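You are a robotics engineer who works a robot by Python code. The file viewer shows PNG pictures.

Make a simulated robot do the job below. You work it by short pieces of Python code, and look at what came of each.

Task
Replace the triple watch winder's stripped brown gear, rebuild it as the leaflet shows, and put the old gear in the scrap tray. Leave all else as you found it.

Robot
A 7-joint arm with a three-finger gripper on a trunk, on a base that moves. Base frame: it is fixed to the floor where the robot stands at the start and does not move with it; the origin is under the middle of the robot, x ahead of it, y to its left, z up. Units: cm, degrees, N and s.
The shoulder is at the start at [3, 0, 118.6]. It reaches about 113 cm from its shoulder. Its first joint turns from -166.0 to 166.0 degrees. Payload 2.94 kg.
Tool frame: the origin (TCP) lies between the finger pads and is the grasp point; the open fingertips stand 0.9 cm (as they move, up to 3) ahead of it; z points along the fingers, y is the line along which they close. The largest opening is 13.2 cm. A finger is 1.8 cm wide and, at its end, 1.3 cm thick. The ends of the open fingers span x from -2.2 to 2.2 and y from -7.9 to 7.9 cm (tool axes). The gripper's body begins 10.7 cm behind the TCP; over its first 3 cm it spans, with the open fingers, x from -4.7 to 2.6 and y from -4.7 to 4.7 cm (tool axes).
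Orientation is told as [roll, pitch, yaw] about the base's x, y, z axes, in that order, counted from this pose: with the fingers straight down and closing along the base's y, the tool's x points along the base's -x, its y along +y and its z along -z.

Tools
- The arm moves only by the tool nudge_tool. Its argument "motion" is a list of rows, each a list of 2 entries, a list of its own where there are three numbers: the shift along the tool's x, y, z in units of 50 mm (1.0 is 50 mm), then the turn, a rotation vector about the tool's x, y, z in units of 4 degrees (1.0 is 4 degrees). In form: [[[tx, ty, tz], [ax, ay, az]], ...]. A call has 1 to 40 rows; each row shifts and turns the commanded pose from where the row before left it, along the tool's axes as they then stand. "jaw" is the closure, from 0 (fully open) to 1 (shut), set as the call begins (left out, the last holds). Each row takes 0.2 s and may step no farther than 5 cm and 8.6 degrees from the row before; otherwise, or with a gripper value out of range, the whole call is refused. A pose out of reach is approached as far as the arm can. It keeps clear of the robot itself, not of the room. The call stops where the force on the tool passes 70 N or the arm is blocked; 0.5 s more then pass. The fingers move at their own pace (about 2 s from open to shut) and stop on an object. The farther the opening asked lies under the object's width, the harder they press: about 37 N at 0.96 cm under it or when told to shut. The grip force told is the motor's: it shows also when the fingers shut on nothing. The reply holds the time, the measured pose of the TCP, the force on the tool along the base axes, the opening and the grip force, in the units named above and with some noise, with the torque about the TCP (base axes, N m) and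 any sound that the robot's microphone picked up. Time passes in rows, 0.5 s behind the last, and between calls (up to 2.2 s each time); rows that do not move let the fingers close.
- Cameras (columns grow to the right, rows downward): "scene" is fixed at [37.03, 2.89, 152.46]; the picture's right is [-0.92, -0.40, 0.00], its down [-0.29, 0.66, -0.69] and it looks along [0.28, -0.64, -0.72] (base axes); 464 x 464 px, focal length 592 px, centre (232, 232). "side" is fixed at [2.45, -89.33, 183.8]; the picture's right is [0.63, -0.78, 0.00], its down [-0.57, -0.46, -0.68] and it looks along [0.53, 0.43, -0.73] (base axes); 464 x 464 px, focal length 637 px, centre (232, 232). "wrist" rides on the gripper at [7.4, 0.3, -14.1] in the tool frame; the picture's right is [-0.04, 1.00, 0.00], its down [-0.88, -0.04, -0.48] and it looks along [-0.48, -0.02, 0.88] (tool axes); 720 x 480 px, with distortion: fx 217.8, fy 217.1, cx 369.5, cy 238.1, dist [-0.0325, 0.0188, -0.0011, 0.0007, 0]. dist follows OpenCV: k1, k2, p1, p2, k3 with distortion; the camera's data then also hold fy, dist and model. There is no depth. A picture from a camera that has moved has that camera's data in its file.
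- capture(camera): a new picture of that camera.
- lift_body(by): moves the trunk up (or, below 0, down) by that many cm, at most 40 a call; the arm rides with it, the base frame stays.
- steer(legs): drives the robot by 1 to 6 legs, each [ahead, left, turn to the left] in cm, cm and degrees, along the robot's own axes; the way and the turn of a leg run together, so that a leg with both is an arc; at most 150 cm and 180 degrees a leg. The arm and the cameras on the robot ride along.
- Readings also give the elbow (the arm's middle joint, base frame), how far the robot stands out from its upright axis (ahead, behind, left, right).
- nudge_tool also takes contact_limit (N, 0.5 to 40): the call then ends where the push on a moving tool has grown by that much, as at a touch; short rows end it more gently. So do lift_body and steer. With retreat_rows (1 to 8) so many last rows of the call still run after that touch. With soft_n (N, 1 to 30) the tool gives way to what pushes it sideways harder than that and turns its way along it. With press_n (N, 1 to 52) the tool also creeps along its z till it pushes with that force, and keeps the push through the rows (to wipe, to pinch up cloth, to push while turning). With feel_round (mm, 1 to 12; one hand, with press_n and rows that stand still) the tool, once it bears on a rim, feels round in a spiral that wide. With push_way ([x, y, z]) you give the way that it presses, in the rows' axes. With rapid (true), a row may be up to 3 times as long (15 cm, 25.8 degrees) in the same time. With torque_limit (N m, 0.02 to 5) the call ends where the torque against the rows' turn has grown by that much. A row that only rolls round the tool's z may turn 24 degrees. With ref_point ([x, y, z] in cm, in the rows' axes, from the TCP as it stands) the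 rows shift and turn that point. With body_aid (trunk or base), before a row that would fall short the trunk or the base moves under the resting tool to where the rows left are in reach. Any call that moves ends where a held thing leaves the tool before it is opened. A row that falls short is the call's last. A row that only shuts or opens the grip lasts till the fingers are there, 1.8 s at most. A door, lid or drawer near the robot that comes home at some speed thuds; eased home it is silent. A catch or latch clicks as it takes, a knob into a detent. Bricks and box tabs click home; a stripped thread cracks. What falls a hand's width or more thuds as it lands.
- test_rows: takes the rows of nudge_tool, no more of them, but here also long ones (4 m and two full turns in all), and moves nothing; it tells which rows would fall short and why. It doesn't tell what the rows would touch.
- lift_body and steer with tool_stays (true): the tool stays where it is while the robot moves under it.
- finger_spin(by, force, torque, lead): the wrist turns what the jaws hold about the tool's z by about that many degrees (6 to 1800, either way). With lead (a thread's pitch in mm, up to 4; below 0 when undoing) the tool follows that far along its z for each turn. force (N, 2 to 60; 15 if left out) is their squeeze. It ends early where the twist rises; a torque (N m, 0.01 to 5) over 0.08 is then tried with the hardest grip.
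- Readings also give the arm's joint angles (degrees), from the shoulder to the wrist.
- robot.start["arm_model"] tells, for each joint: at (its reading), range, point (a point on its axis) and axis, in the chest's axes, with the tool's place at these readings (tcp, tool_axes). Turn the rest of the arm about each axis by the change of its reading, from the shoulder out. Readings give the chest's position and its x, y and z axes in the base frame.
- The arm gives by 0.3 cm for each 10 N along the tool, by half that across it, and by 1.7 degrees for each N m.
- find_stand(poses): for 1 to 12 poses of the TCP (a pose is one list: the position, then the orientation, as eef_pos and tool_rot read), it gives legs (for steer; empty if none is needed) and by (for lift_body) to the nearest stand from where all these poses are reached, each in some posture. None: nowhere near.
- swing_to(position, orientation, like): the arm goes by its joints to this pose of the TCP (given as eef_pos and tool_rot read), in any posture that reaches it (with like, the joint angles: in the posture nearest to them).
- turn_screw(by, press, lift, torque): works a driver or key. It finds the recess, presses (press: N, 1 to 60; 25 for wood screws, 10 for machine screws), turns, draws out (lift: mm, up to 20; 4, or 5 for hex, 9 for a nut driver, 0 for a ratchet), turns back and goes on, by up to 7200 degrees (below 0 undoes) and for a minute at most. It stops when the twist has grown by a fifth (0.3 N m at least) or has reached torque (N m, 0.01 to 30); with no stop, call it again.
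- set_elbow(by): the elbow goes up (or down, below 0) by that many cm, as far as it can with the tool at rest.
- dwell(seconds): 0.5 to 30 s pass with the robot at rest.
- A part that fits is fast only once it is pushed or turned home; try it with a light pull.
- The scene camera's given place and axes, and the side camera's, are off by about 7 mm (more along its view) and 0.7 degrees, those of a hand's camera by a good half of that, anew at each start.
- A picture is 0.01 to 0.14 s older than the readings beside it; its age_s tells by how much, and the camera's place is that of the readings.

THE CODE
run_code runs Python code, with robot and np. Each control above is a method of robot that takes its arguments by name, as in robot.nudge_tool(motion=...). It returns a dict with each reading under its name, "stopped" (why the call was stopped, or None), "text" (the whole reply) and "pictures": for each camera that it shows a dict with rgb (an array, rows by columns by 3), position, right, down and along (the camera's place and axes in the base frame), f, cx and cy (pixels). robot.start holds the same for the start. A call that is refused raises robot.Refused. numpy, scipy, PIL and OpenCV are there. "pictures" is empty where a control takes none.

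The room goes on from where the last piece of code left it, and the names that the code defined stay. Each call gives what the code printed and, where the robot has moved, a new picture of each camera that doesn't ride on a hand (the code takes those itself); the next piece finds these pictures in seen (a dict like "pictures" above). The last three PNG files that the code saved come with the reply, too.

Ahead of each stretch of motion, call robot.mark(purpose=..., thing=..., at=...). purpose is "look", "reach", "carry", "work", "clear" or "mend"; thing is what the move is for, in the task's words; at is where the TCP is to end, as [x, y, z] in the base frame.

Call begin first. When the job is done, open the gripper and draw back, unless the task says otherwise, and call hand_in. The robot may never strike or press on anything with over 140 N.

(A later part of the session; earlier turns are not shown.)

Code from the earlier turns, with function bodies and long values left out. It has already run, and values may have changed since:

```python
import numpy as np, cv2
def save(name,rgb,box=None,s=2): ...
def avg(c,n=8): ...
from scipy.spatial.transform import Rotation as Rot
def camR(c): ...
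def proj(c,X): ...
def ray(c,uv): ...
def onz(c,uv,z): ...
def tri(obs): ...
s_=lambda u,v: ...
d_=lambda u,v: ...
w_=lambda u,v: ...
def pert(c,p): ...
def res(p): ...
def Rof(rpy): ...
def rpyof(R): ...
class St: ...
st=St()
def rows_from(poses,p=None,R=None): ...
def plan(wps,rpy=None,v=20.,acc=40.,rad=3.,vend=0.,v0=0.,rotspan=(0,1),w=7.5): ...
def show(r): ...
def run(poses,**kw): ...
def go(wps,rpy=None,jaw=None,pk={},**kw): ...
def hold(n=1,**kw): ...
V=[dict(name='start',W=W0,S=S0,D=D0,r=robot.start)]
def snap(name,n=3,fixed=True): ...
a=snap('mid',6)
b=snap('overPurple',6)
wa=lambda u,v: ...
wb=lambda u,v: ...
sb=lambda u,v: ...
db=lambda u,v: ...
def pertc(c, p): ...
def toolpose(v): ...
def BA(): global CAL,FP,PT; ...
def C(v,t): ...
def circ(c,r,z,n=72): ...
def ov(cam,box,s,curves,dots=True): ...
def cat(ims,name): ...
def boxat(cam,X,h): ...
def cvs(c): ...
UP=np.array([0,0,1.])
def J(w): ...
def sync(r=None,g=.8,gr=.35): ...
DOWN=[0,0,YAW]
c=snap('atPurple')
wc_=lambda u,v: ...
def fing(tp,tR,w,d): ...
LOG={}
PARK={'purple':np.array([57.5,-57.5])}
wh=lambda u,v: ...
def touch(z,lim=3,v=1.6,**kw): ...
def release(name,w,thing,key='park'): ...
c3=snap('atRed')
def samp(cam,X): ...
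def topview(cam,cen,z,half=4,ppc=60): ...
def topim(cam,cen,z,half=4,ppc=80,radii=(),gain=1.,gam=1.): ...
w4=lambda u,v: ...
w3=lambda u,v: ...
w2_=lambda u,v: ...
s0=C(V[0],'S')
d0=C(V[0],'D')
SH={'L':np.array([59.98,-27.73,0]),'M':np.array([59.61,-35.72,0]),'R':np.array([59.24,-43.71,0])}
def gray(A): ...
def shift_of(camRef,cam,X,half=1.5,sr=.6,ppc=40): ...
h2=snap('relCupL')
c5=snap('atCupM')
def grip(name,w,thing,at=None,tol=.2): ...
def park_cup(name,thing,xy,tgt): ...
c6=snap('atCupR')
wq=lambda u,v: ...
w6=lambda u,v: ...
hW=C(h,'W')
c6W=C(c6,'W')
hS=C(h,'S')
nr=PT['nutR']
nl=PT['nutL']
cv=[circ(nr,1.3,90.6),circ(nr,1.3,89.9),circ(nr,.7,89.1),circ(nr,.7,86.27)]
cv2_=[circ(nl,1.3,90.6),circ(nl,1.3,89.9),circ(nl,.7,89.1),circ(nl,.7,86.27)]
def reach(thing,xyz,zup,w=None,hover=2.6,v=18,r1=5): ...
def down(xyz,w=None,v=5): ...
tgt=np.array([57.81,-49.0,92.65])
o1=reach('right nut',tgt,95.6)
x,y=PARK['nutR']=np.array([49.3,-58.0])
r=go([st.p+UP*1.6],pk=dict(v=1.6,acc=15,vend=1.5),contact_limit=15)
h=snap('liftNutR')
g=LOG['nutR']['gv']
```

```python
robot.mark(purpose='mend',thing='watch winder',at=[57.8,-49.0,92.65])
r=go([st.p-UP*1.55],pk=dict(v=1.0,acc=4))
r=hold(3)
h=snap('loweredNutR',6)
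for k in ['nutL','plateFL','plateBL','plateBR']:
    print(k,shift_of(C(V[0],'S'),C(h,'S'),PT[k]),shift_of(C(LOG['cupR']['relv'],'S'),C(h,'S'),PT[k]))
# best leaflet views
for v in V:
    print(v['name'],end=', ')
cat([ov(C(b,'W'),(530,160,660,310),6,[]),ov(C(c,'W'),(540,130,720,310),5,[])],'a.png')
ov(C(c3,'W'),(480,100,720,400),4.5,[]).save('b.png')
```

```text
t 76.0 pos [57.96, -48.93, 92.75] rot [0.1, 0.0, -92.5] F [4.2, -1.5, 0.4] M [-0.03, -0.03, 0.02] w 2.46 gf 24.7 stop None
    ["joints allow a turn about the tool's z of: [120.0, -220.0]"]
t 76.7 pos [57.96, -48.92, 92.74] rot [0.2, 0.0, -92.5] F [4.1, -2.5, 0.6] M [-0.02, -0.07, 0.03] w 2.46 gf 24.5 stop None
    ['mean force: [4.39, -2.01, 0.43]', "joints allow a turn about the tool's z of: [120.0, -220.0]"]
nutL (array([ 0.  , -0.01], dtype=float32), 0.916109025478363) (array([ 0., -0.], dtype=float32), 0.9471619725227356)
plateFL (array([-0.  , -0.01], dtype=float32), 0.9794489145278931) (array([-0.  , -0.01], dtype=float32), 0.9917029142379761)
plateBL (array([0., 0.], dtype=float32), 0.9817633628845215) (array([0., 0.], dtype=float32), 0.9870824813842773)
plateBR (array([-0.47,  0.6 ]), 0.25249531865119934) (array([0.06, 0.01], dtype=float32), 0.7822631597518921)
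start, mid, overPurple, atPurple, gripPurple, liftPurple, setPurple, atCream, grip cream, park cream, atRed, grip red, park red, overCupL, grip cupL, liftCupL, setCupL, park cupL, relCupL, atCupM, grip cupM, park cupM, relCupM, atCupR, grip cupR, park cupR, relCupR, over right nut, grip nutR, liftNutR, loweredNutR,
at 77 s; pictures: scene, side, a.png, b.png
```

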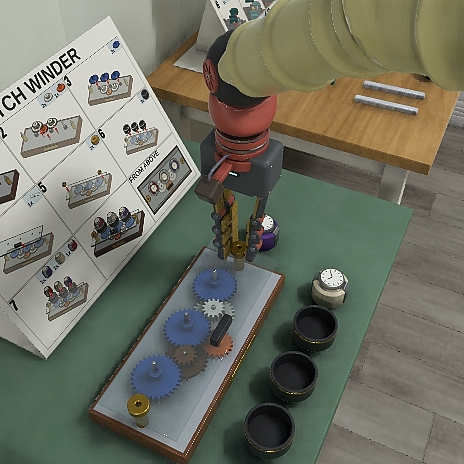

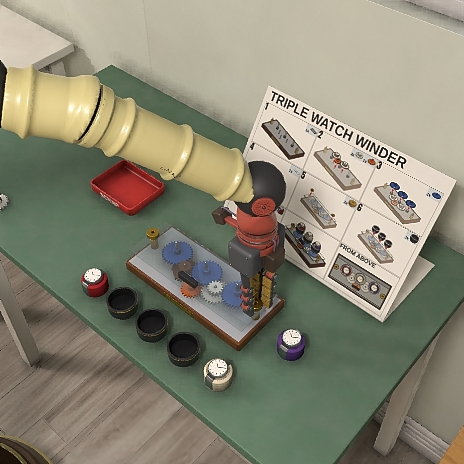

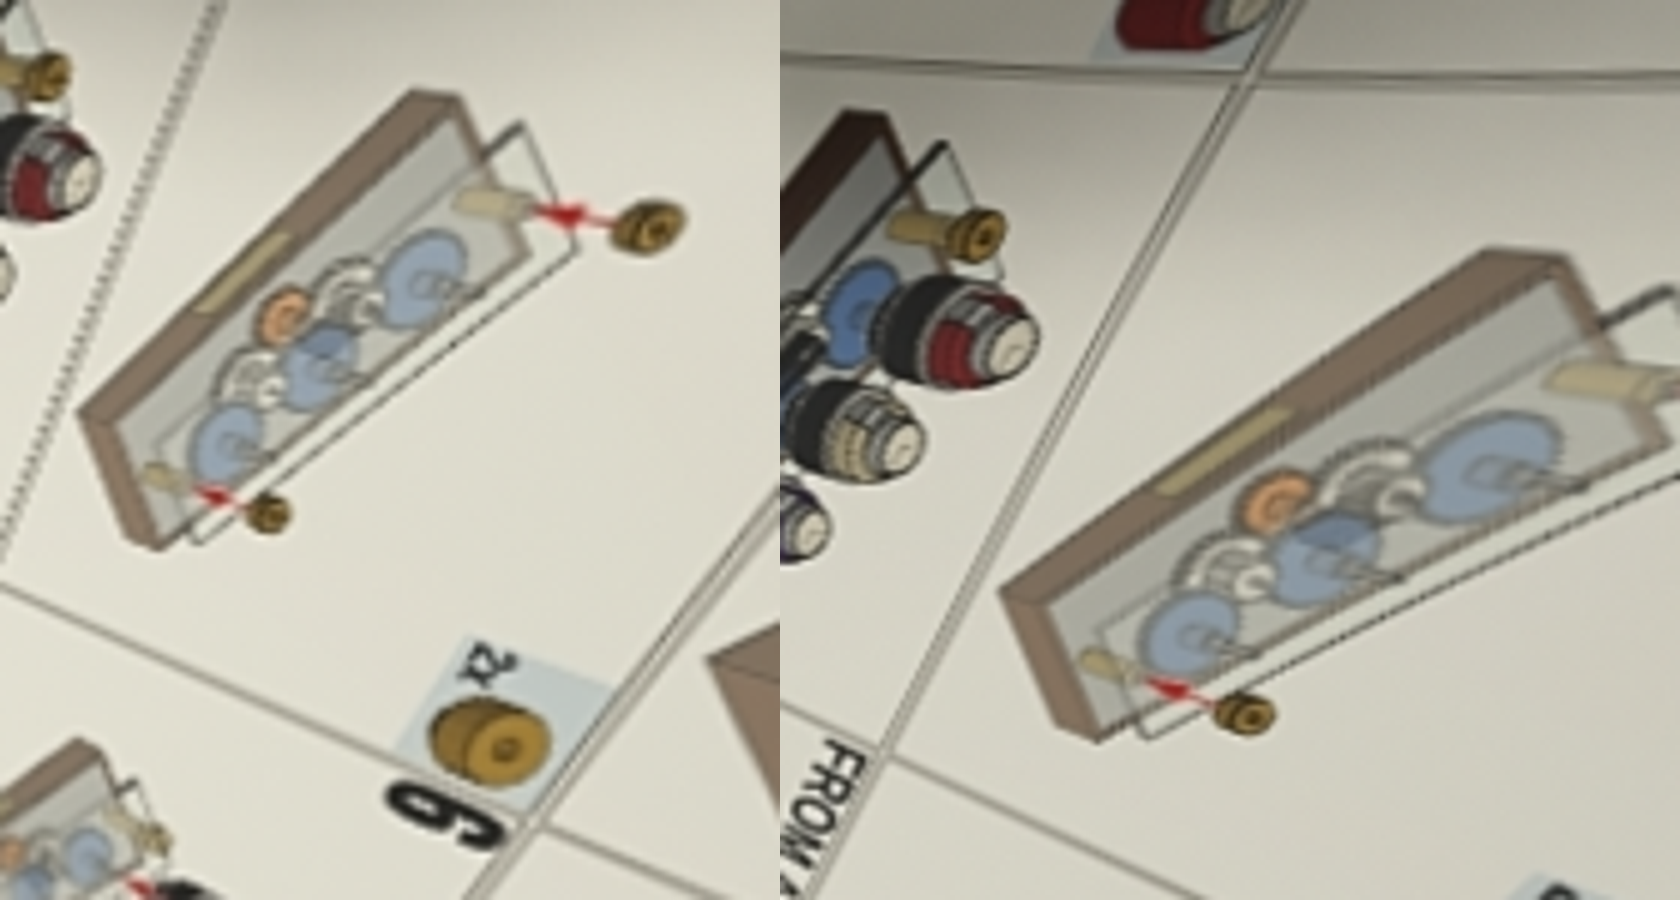

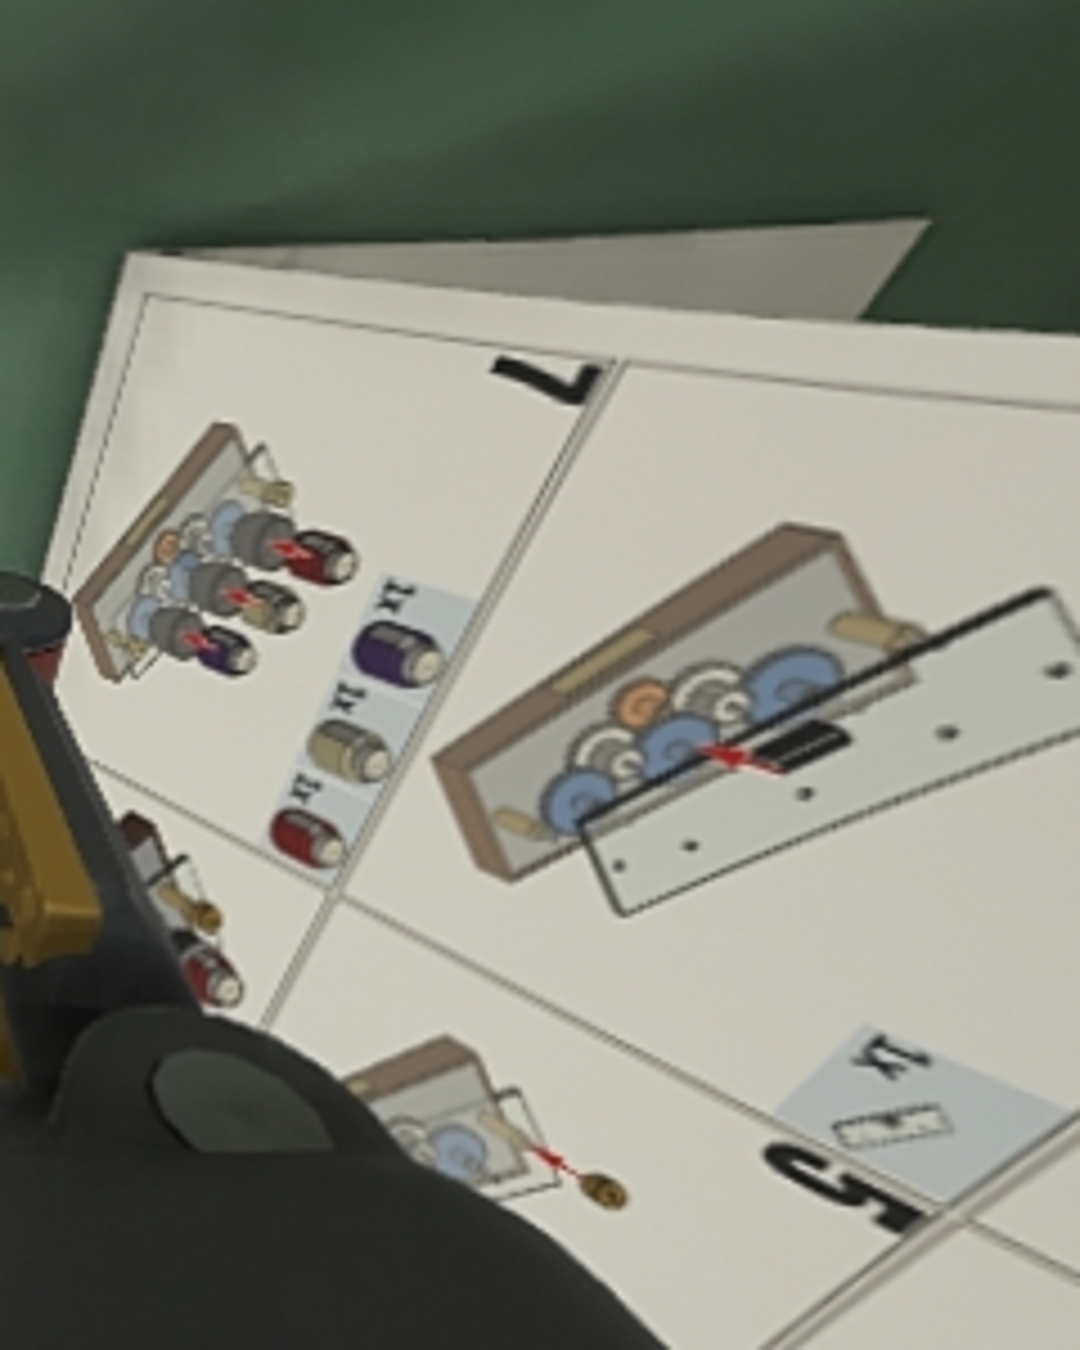

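```python
def turn(deg,step=15,dz=0,dxy=(0,0),**kw):
    n=int(np.ceil(abs(deg)/step)); ps=[]
    p0=st.p+np.array([dxy[0],dxy[1],0])
    if any(dxy): ps.append((p0.copy(),st.R.copy()))
    for k in range(1,n+1): ps.append((p0+UP*dz*k/n,st.R@Rot.from_rotvec([0,0,np.radians(deg*k/n)]).as_matrix()))
    r=run(ps,**kw)
    if r['stopped']: st.R=Rof(r['tool_rot'])
    return r
robot.mark(purpose='work',thing='right nut',at=[57.9,-49.0,92.75])
print(st.p)
r=turn(-90,8,dz=0,dxy=(.07,-.03),torque_limit=0.35)
h2=snap('turnNutR',4)
cat([ov(C(h,'W'),(330,150,430,270),7,[]),ov(C(h2,'W'),(330,150,430,270),7,[])],'a.png')
cat([ov(C(h,'S'),boxat(s0,nr,30),13,[]),ov(C(h2,'S'),boxat(s0,nr,30),13,[])],'b.png')
```

```text
[ 57.8  -48.95  92.6 ]
t 79.7 pos [57.91, -49.12, 92.71] rot [-0.3, -0.4, -3.0] F [2.7, -6.9, 0.2] M [-0.18, -0.12, -0.03] w 2.46 gf 24.2 stop None
    ["joints allow a turn about the tool's z of: [210.0, -130.0]"]
at 80 s; pictures: scene, side, a.png, b.png
```

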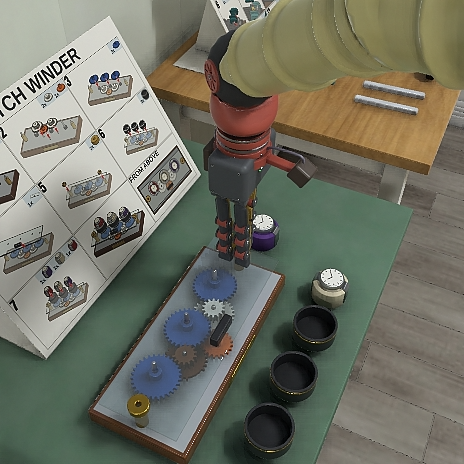

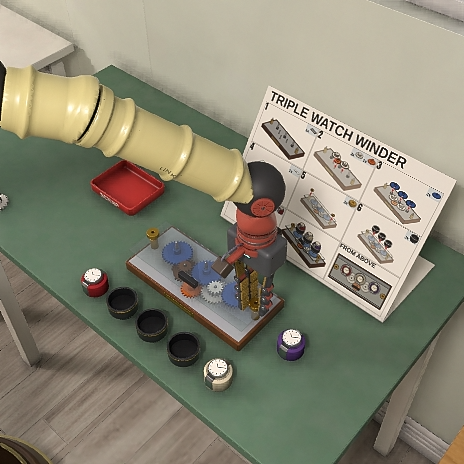

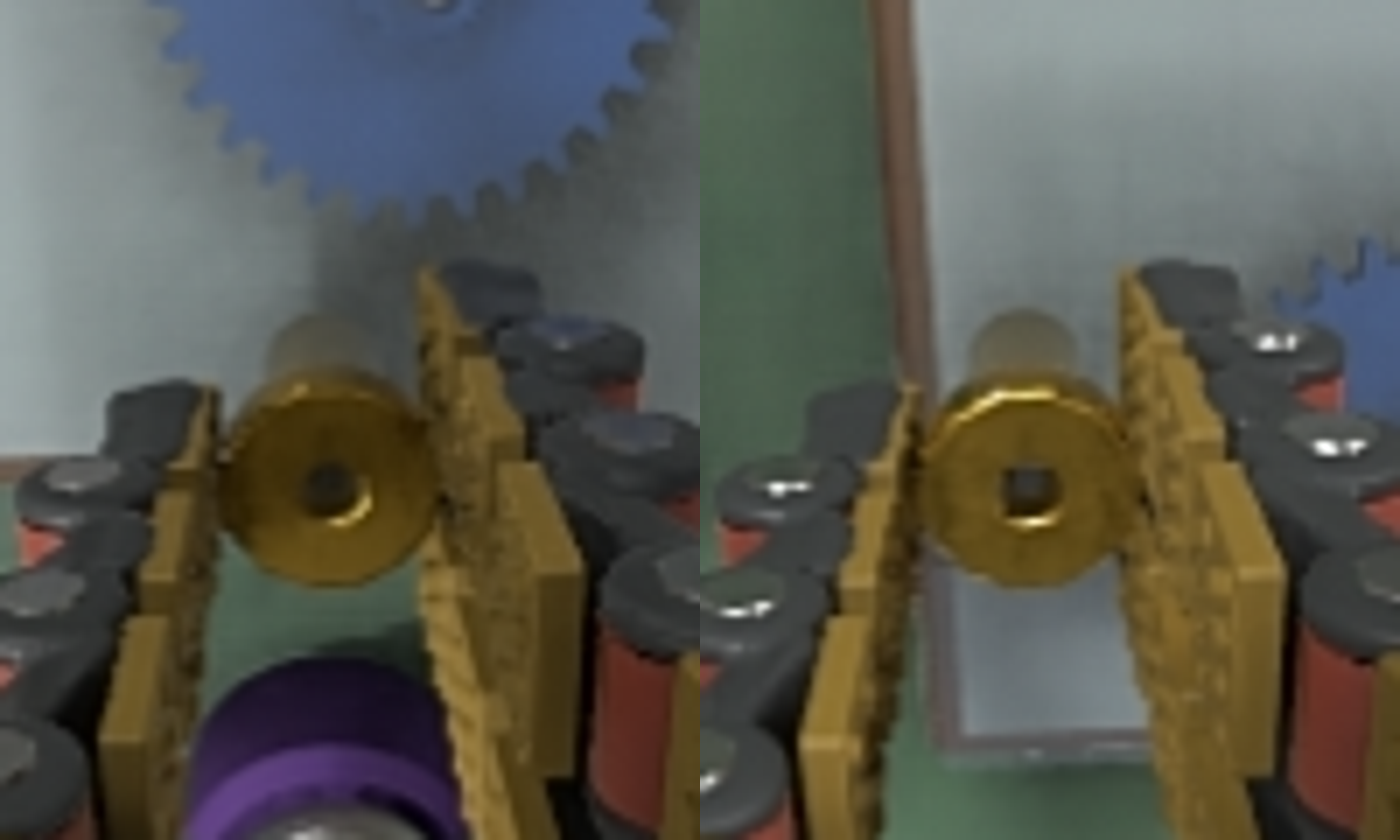

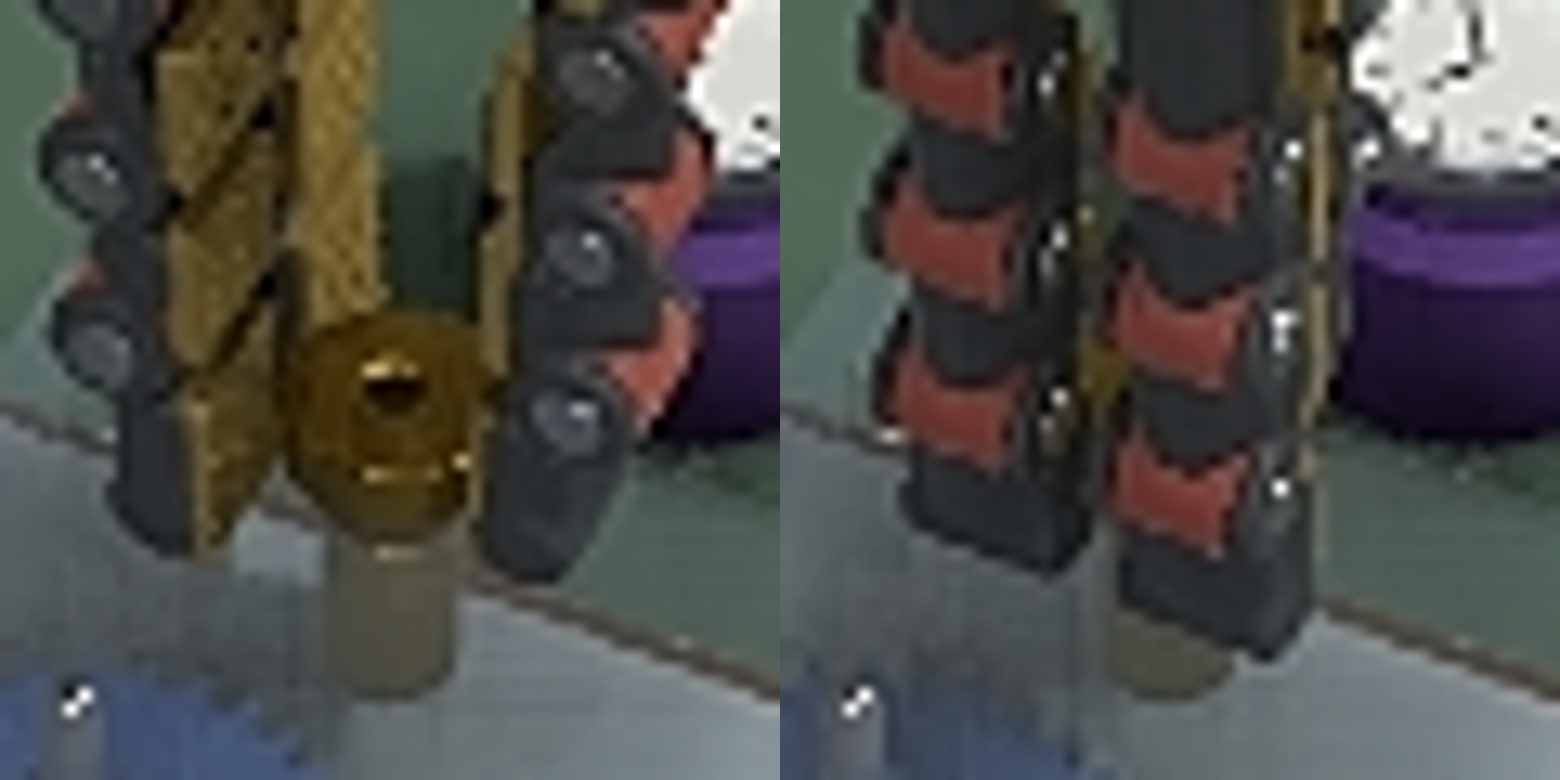

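```python
robot.mark(purpose='work',thing='right nut',at=[57.95,-49.1,93.0])
run([(st.p+np.array([.07,-.1,0]),st.R.copy())])
r=robot.finger_spin(by=-720,force=15,lead=-1.0); st.last=r; print(r['text'])
st.p=np.array(r['eef_pos']); st.R=Rof(r['tool_rot'])
h3=snap('spinNutR',4)
cat([ov(C(h2,'W'),(330,150,430,270),7,[]),ov(C(h3,'W'),(330,150,430,270),7,[])],'a.png')
cat([ov(C(h3,'S'),boxat(s0,nr,30),13,[]),ov(C(h3,'D'),boxat(d0,nr,30),13,[])],'b.png')
```

```text
t 79.9 pos [57.91, -49.12, 92.71] rot [-0.1, -0.4, -2.9] F [0.9, -4.2, 1.4] M [-0.18, -0.04, -0.04] w 2.46 gf 24.2 stop None
    ["joints allow a turn about the tool's z of: [210.0, -130.0]"]
clock: 136.5
eef_pos: [58.08, -49.1, 92.85]
tool_rot: [0.0, -1.1, -1.9]
contact_force: [0.3, -0.9, -0.3]
mean force: [-0.59, 0.21, -0.02]
moment: [0.0, -0.01, 0.01]
grip_width: 3.61
grip_force: 0.1
joint angles: [42.1, 41.9, 22.6, 61.5, 0.9, 52.8, -40.6]
elbow: [30.25, -24.85, 140.94]
trunk travel left (down, up): [-25.0, 29.0]
robot x, y, heading: [-0.05, -0.29, -0.3]
stands out: [64.0, 27.0, 27.0, 55.6]
chest position: [0.63, -0.33, 118.51]
chest axes: [[1.0, 0.0, -0.0049], [0.0, 1.0, 0.0031], [0.0049, -0.0031, 1.0]]
fingers rolled: -720.0
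strokes: 6
at 137 s; pictures: scene, side, a.png, b.png
```

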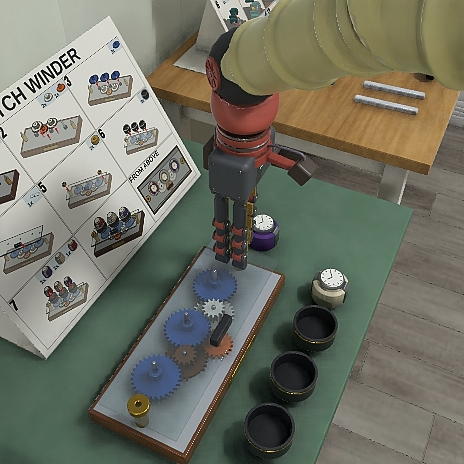

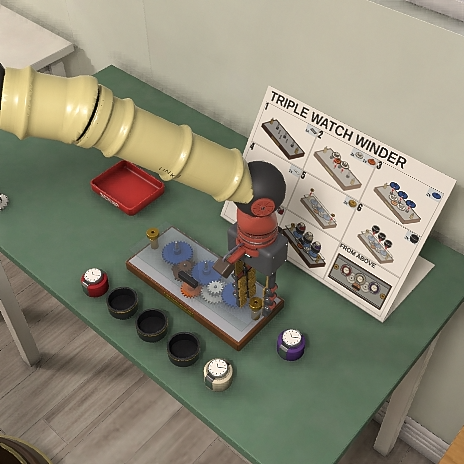

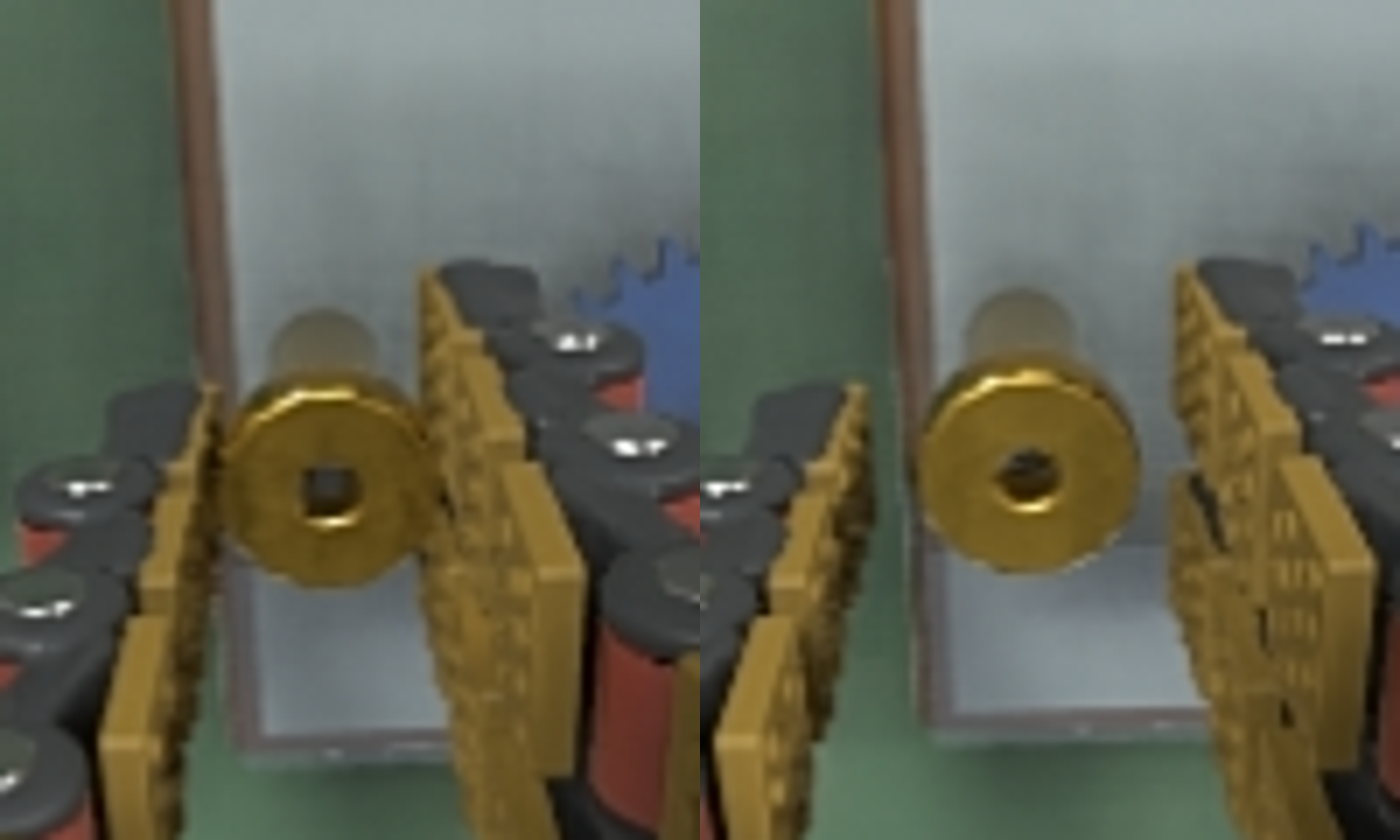

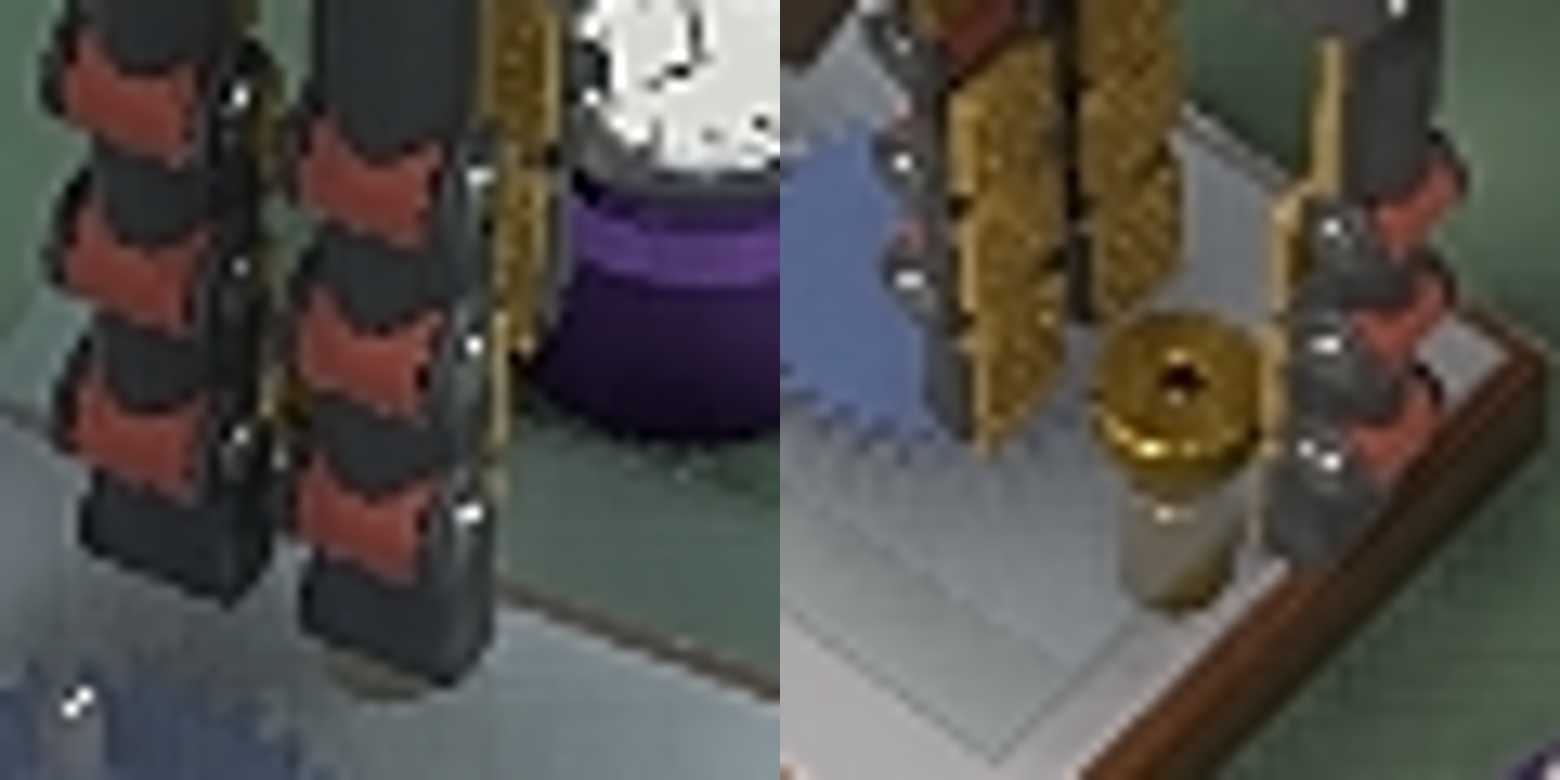

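```python
h3=snap('spinNutR2',8)
bx=boxat(d0,nr,16)
cat([ov(C(V[0],'D'),bx,17,[]),ov(C(LOG['cupR']['relv'],'D'),bx,17,[]),ov(C(h3,'D'),bx,17,[])],'a.png')
print(shift_of(C(V[0],'D'),C(h3,'D'),nr,half=.9),shift_of(C(V[0],'D'),C(h3,'D'),PT['plateFR'],half=1.5),shift_of(C(V[0],'D'),C(h3,'D'),PT['plateBR'],half=1.0))
wv=C(h3,'W'); u=(330+(1028-700)/7,150+478/7)
print(tri([(wv,np.array(u)),(d0,np.array(boxat(d0,nr,30)[:2])+np.array([1183-780,380])/13)]))
cat([topim(wv,[57.9,-49.05],z,2,130,[1.3]) for z in (90.6,90.9,91.2)],'b.png')
```

```text
(array([0.24, 0.11], dtype=float32), 0.6056477427482605) (array([ 0.08, -0.03], dtype=float32), 0.9876947999000549) (array([0.11, 0.01], dtype=float32), 0.9485757946968079)
(array([ 57.69, -49.18,  91.12]), [[-0.2, 0.7], [-0.2, 0.2]])
at 137 s; pictures: a.png, b.png
```

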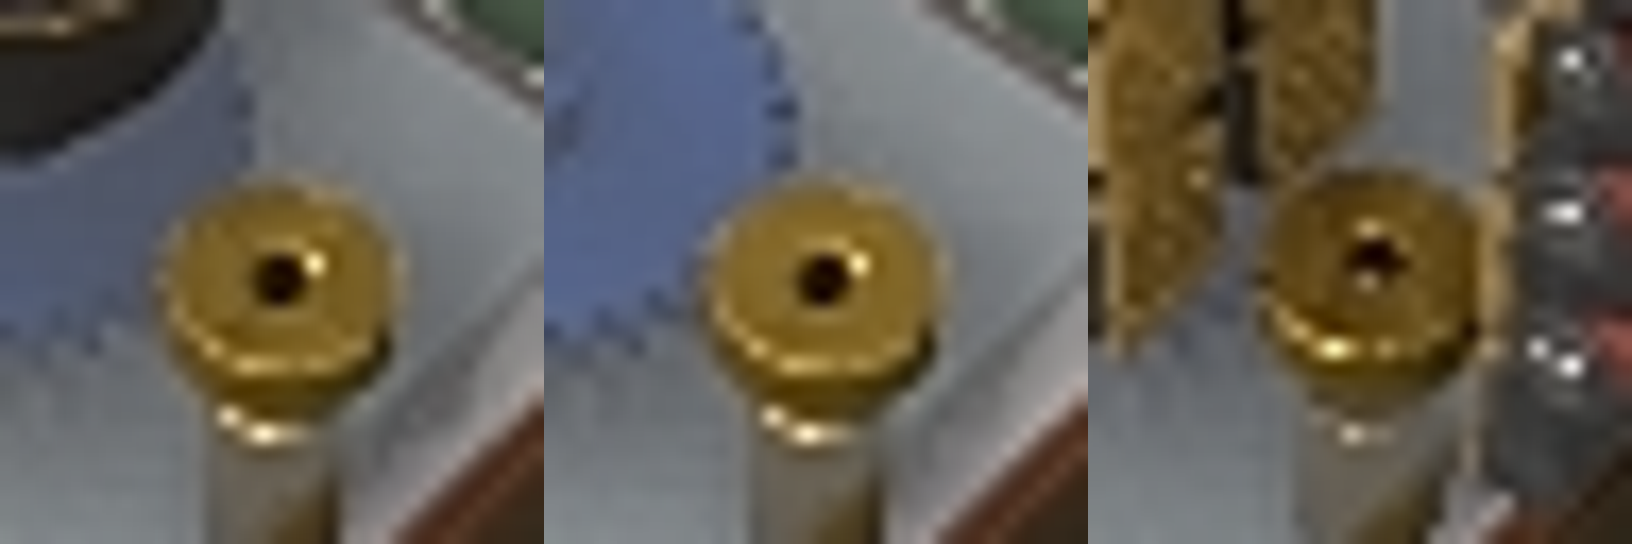

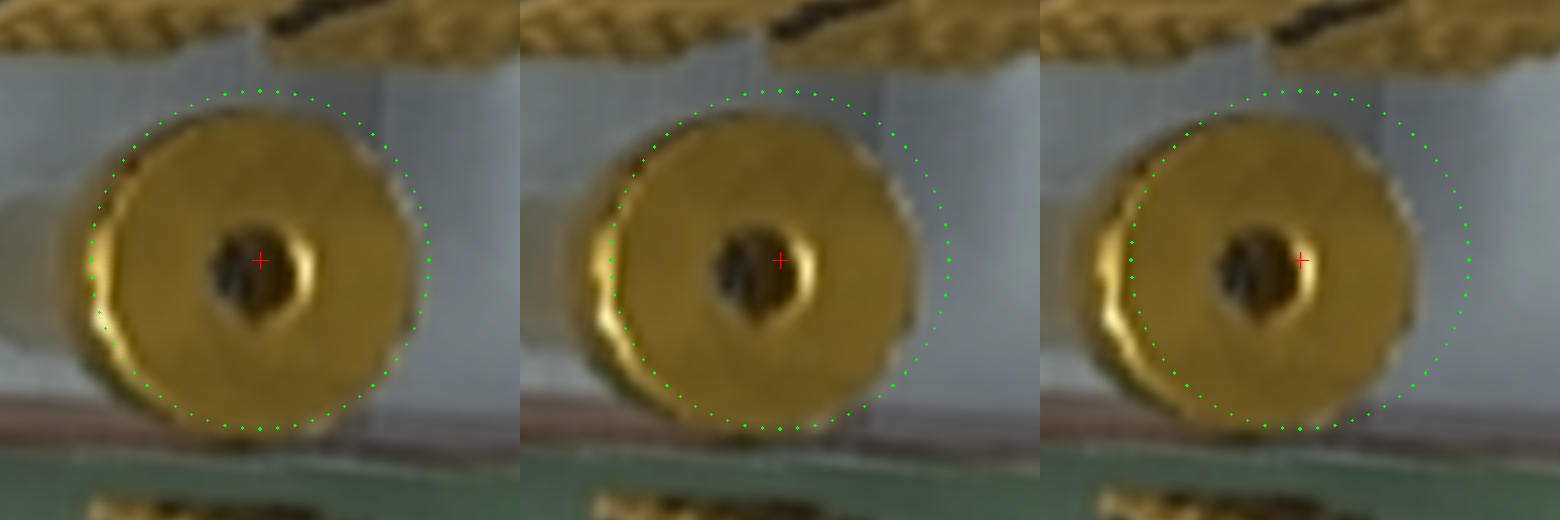

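```python
import time; t0=time.time()
robot.mark(purpose='work',thing='right nut',at=[57.95,-49.1,93.3])
run([(np.array([57.98,-49.1,92.88]),Rof([0,0,-2.5]))]*3)
r=robot.finger_spin(by=-1440,force=15,lead=-1.1); st.last=r; print(r['text'])
st.p=np.array(r['eef_pos']); st.R=Rof(r['tool_rot'])
h4=snap('spinNutR3',4)
cat([ov(C(h3,'W'),(330,150,430,270),7,[]),ov(C(h4,'W'),(330,150,430,270),7,[])],'a.png')
cat([ov(C(h4,'S'),boxat(s0,nr,30),13,[]),ov(C(h4,'D'),boxat(d0,nr,30),13,[])],'b.png')
print(time.time()-t0)
```

```text
t 137.2 pos [57.93, -49.15, 92.94] rot [-0.4, -0.2, -2.9] F [0.6, 0.6, -0.3] M [0.02, 0.0, 0.01] w 3.61 gf 0.0 stop None
    ['mean force: [-0.28, 0.0, 0.19]', "joints allow a turn about the tool's z of: [210.0, -130.0]"]
clock: 195.6
eef_pos: [58.1, -49.2, 93.64]
tool_rot: [0.1, -0.2, 107.1]
contact_force: [0.5, 1.0, -0.9]
moment: [0.0, 0.0, 0.0]
grip_width: 2.43
grip_force: 36.9
joint angles: [41.8, 42.1, 22.1, 60.7, 0.1, 54.9, -149.0]
elbow: [30.71, -24.76, 141.39]
trunk travel left (down, up): [-25.0, 29.0]
robot x, y, heading: [-0.05, -0.29, -0.3]
stands out: [64.6, 27.0, 27.0, 58.6]
chest position: [0.63, -0.33, 118.51]
chest axes: [[1.0, 0.0, -0.005], [0.0, 1.0, 0.0031], [0.005, -0.0031, 1.0]]
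fingers rolled: -830.0
strokes: 6
stopped: it has come off its thread and is still held
131.83257341384888
at 196 s; pictures: scene, side, a.png, b.png
```

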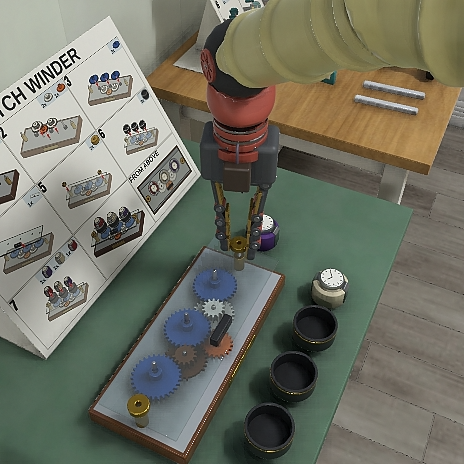

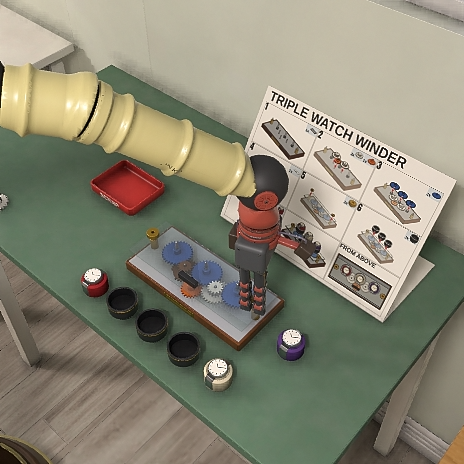

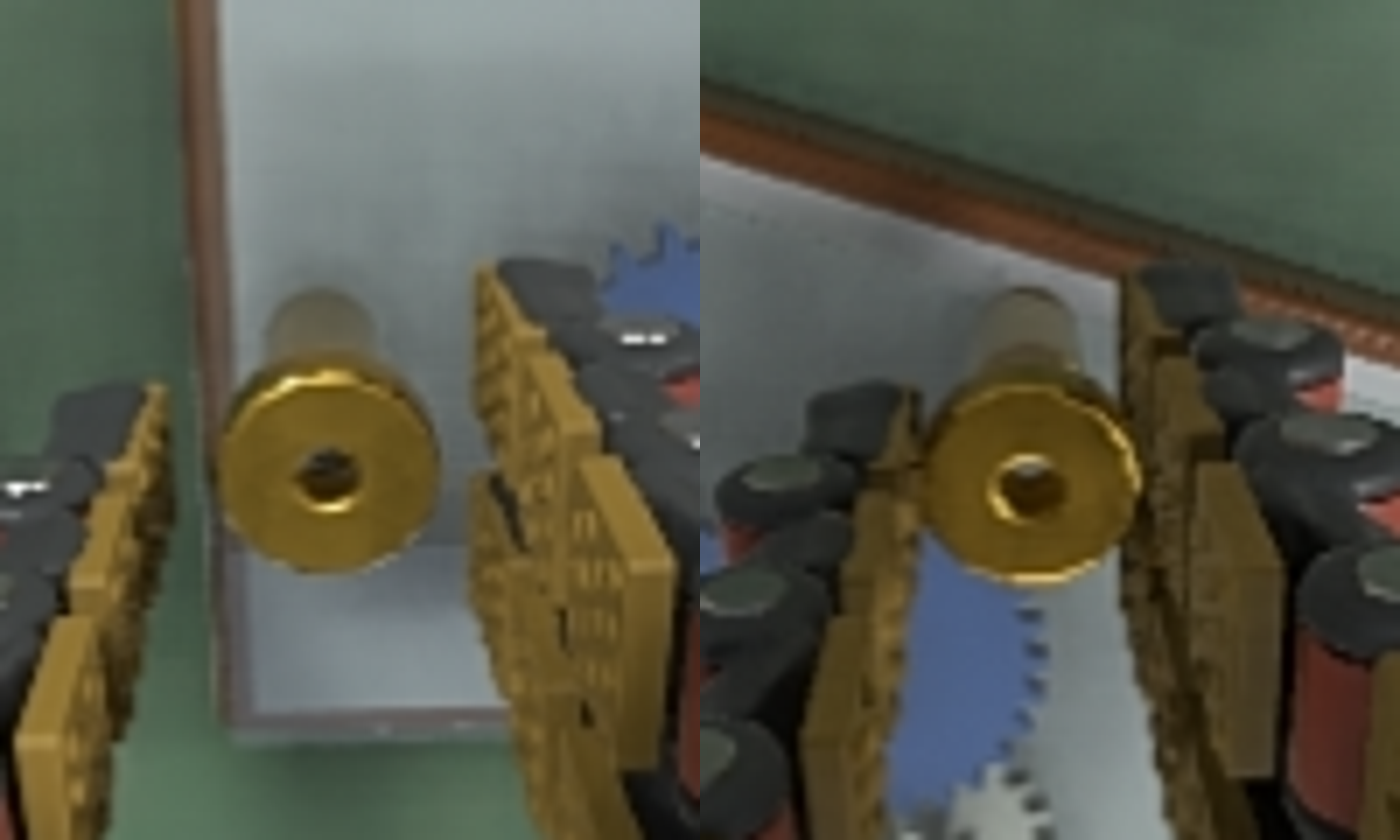

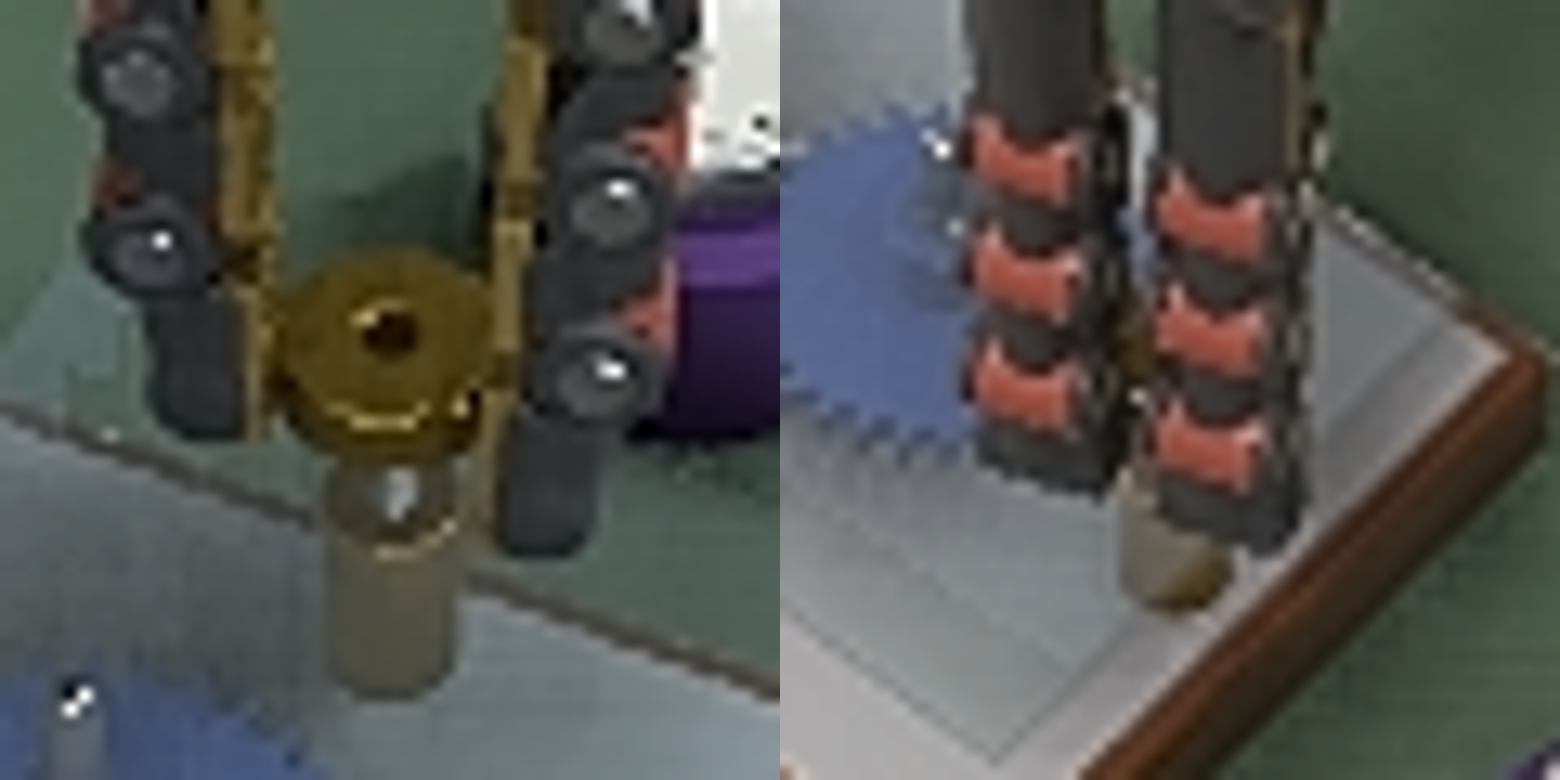

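```python
LOG['nutR']['off']=np.array(st.last['eef_pos']); LOG['nutR']['offv']=h4
x,y=PARK['nutR']
robot.mark(purpose='carry',thing='right nut',at=[x,y,87.5])
go([[st.p[0],st.p[1],96.6],[x,y,96.0],[x,y,88.3]],[0,0,0],pk=dict(v=14,acc=25,rad=[1.6,4],vend=2,rotspan=(.06,.8),w=8))
r=touch(86.9); assert r['stopped']
release('nutR',4.0,'right nut'); LOG['nutR']['relv']=h=snap('relNutR')
ov(C(h,'W'),(300,120,460,280),5,[]).save('a.png')
tgt=np.array([59.07,-22.27,92.75])
robot.mark(purpose='reach',thing='left nut',at=list(tgt))
go([[st.p[0],st.p[1],96.0],[tgt[0],tgt[1],96.6],tgt+UP*2.6],[0,0,-135],pk=dict(v=18,acc=25,rad=[4,2],rotspan=(.1,.93),w=8))
sync(g=.6); o2=snap('over nutL')
cat([topim(C(o2,'W'),nl,90.62,2.5,130,[1.3]),topim(C(o2,'S'),nl,90.62,2.5,130,[1.3])],'b.png')
```

```text
t 199.9 pos [49.38, -58.0, 88.39] rot [-0.1, -0.1, 0.2] F [0.5, -1.0, 0.4] M [-0.01, 0.04, 0.01] w 2.43 gf 37.3 stop None
    ["joints allow a turn about the tool's z of: [220.0, -120.0]"]
t 201.7 pos [49.24, -57.89, 87.15] rot [-0.1, -0.1, 0.2] F [0.1, -0.1, 1.5] M [0.02, -0.03, 0.04] w 2.43 gf 36.8 stop stopped in row 5: the force on the tool changed by as much as was asked; the commanded pose now lies on the row's line, as far along as the tool got
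    ["joints allow a turn about the tool's z of: [220.0, -120.0]", "stopped in row 5: the force on the tool changed by as much as was asked; the commanded pose now lies on the row's line, as far along as the tool got"]
t 202.4 pos [49.39, -58.04, 87.19] rot [-0.1, -0.1, 0.2] F [0.3, 1.4, 0.2] M [0.0, 0.03, -0.02] w 4.02 gf 0.0 stop None
    ['mean force: [-0.27, -0.2, 0.07]', "joints allow a turn about the tool's z of: [220.0, -120.0]"]
t 207.4 pos [59.12, -22.22, 95.4] rot [0.0, 0.1, -134.8] F [0.4, -0.1, 0.6] M [0.04, 0.04, -0.04] w 4.02 gf 0.0 stop None
    ["joints allow a turn about the tool's z of: [50.0, -280.0]"]
at 207 s; pictures: scene, side, a.png, b.png
```

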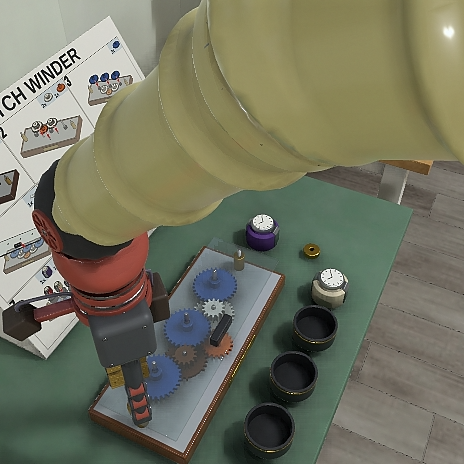

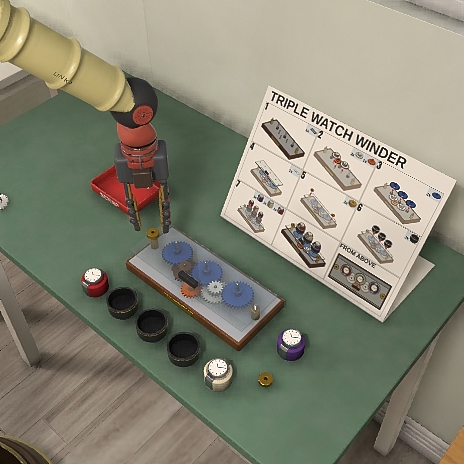

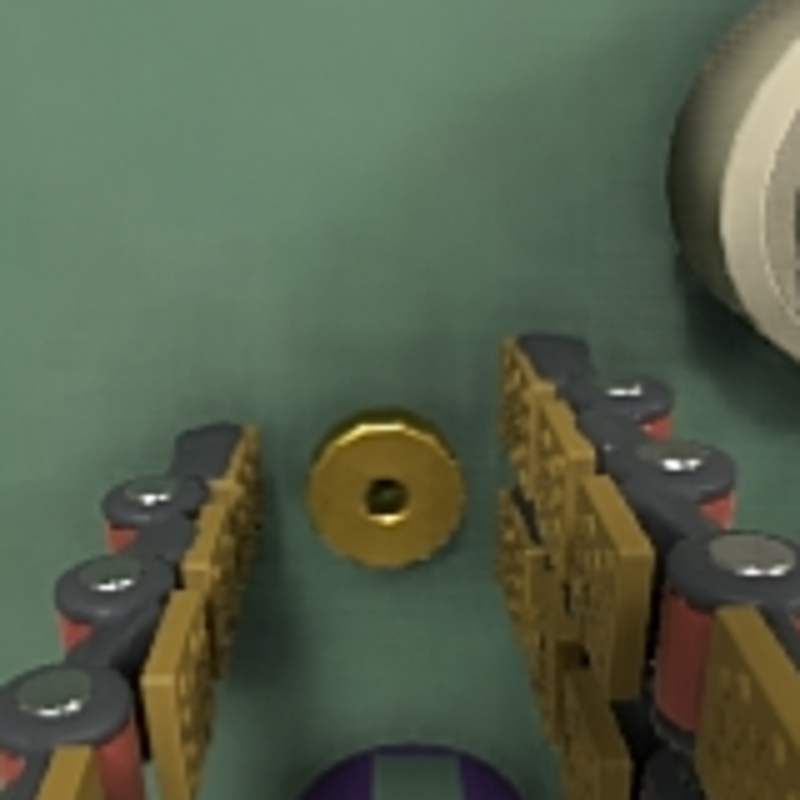

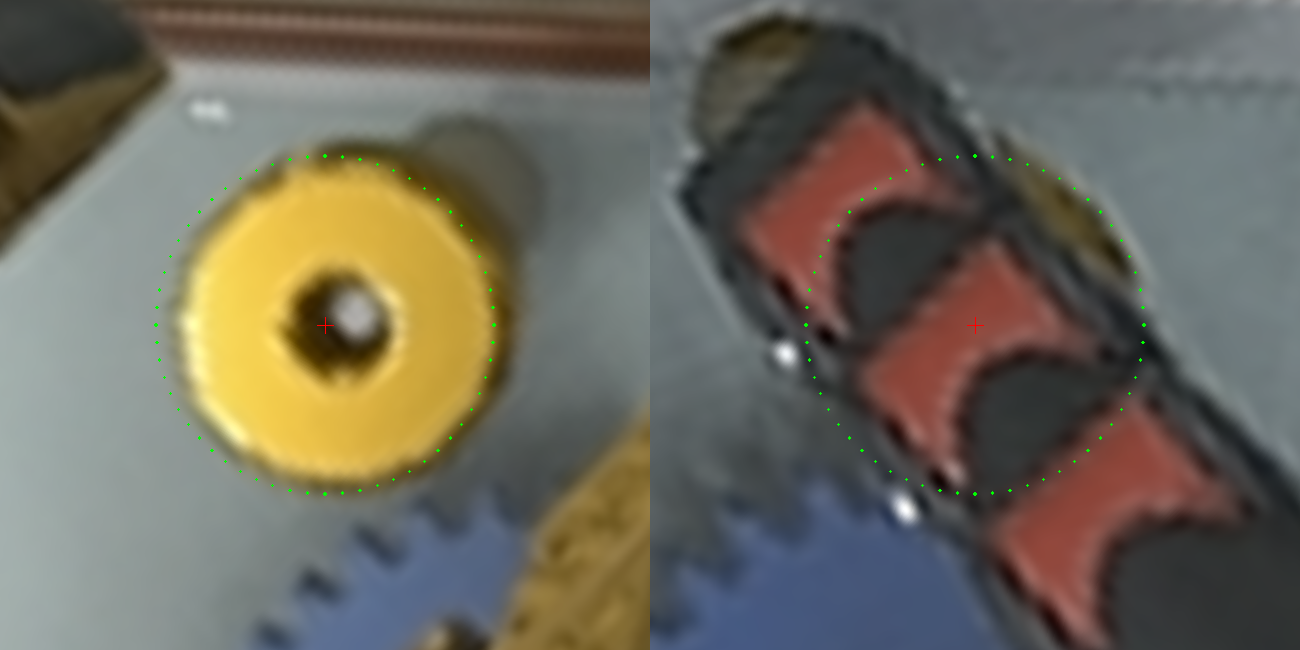

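```python
tgt=np.array([59.12,-22.27,92.75])
go([tgt],[0,0,-135],pk=dict(v=5,acc=12))
o3=snap('at nutL')
robot.mark(purpose='work',thing='left nut',at=[59.12,-22.27,93.3])
r=robot.finger_spin(by=-1800,force=15,lead=-1.1,torque=0.35); st.last=r; print(r['text'])
st.p=np.array(r['eef_pos']); st.R=Rof(r['tool_rot'])
h5=snap('spinNutL',4)
cat([ov(C(o3,'W'),(330,150,430,270),7,[]),ov(C(h5,'W'),(330,150,430,270),7,[])],'a.png')
cat([ov(C(h5,'S'),boxat(s0,nl,30),13,[]),ov(C(h5,'D'),boxat(d0,nl,30),13,[])],'b.png')
```

```text
t 208.8 pos [58.88, -22.34, 92.75] rot [0.0, 0.1, -134.8] F [0.2, 0.2, 0.0] M [0.0, -0.01, 0.01] w 4.02 gf 0.1 stop None
    ["joints allow a turn about the tool's z of: [50.0, -280.0]"]
clock: 281.6
eef_pos: [59.21, -22.32, 93.0]
tool_rot: [0.5, -0.5, 124.9]
contact_force: [0.1, -0.3, 0.7]
mean force: [0.44, 0.41, -0.11]
moment: [-0.02, 0.03, -0.01]
grip_width: 3.67
grip_force: 0.0
joint angles: [21.7, 23.1, 32.7, 82.4, 0.0, 42.0, -146.7]
elbow: [30.61, -10.91, 148.41]
trunk travel left (down, up): [-25.0, 29.0]
robot x, y, heading: [-0.05, -0.29, -0.3]
stands out: [65.9, 27.0, 27.0, 31.0]
chest position: [0.59, -0.02, 118.48]
chest axes: [[1.0, 0.0, -0.0049], [0.0, 1.0, 0.0009], [0.0049, -0.0009, 1.0]]
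fingers rolled: -1160.0
strokes: 7
at 282 s; pictures: scene, side, a.png, b.png
```

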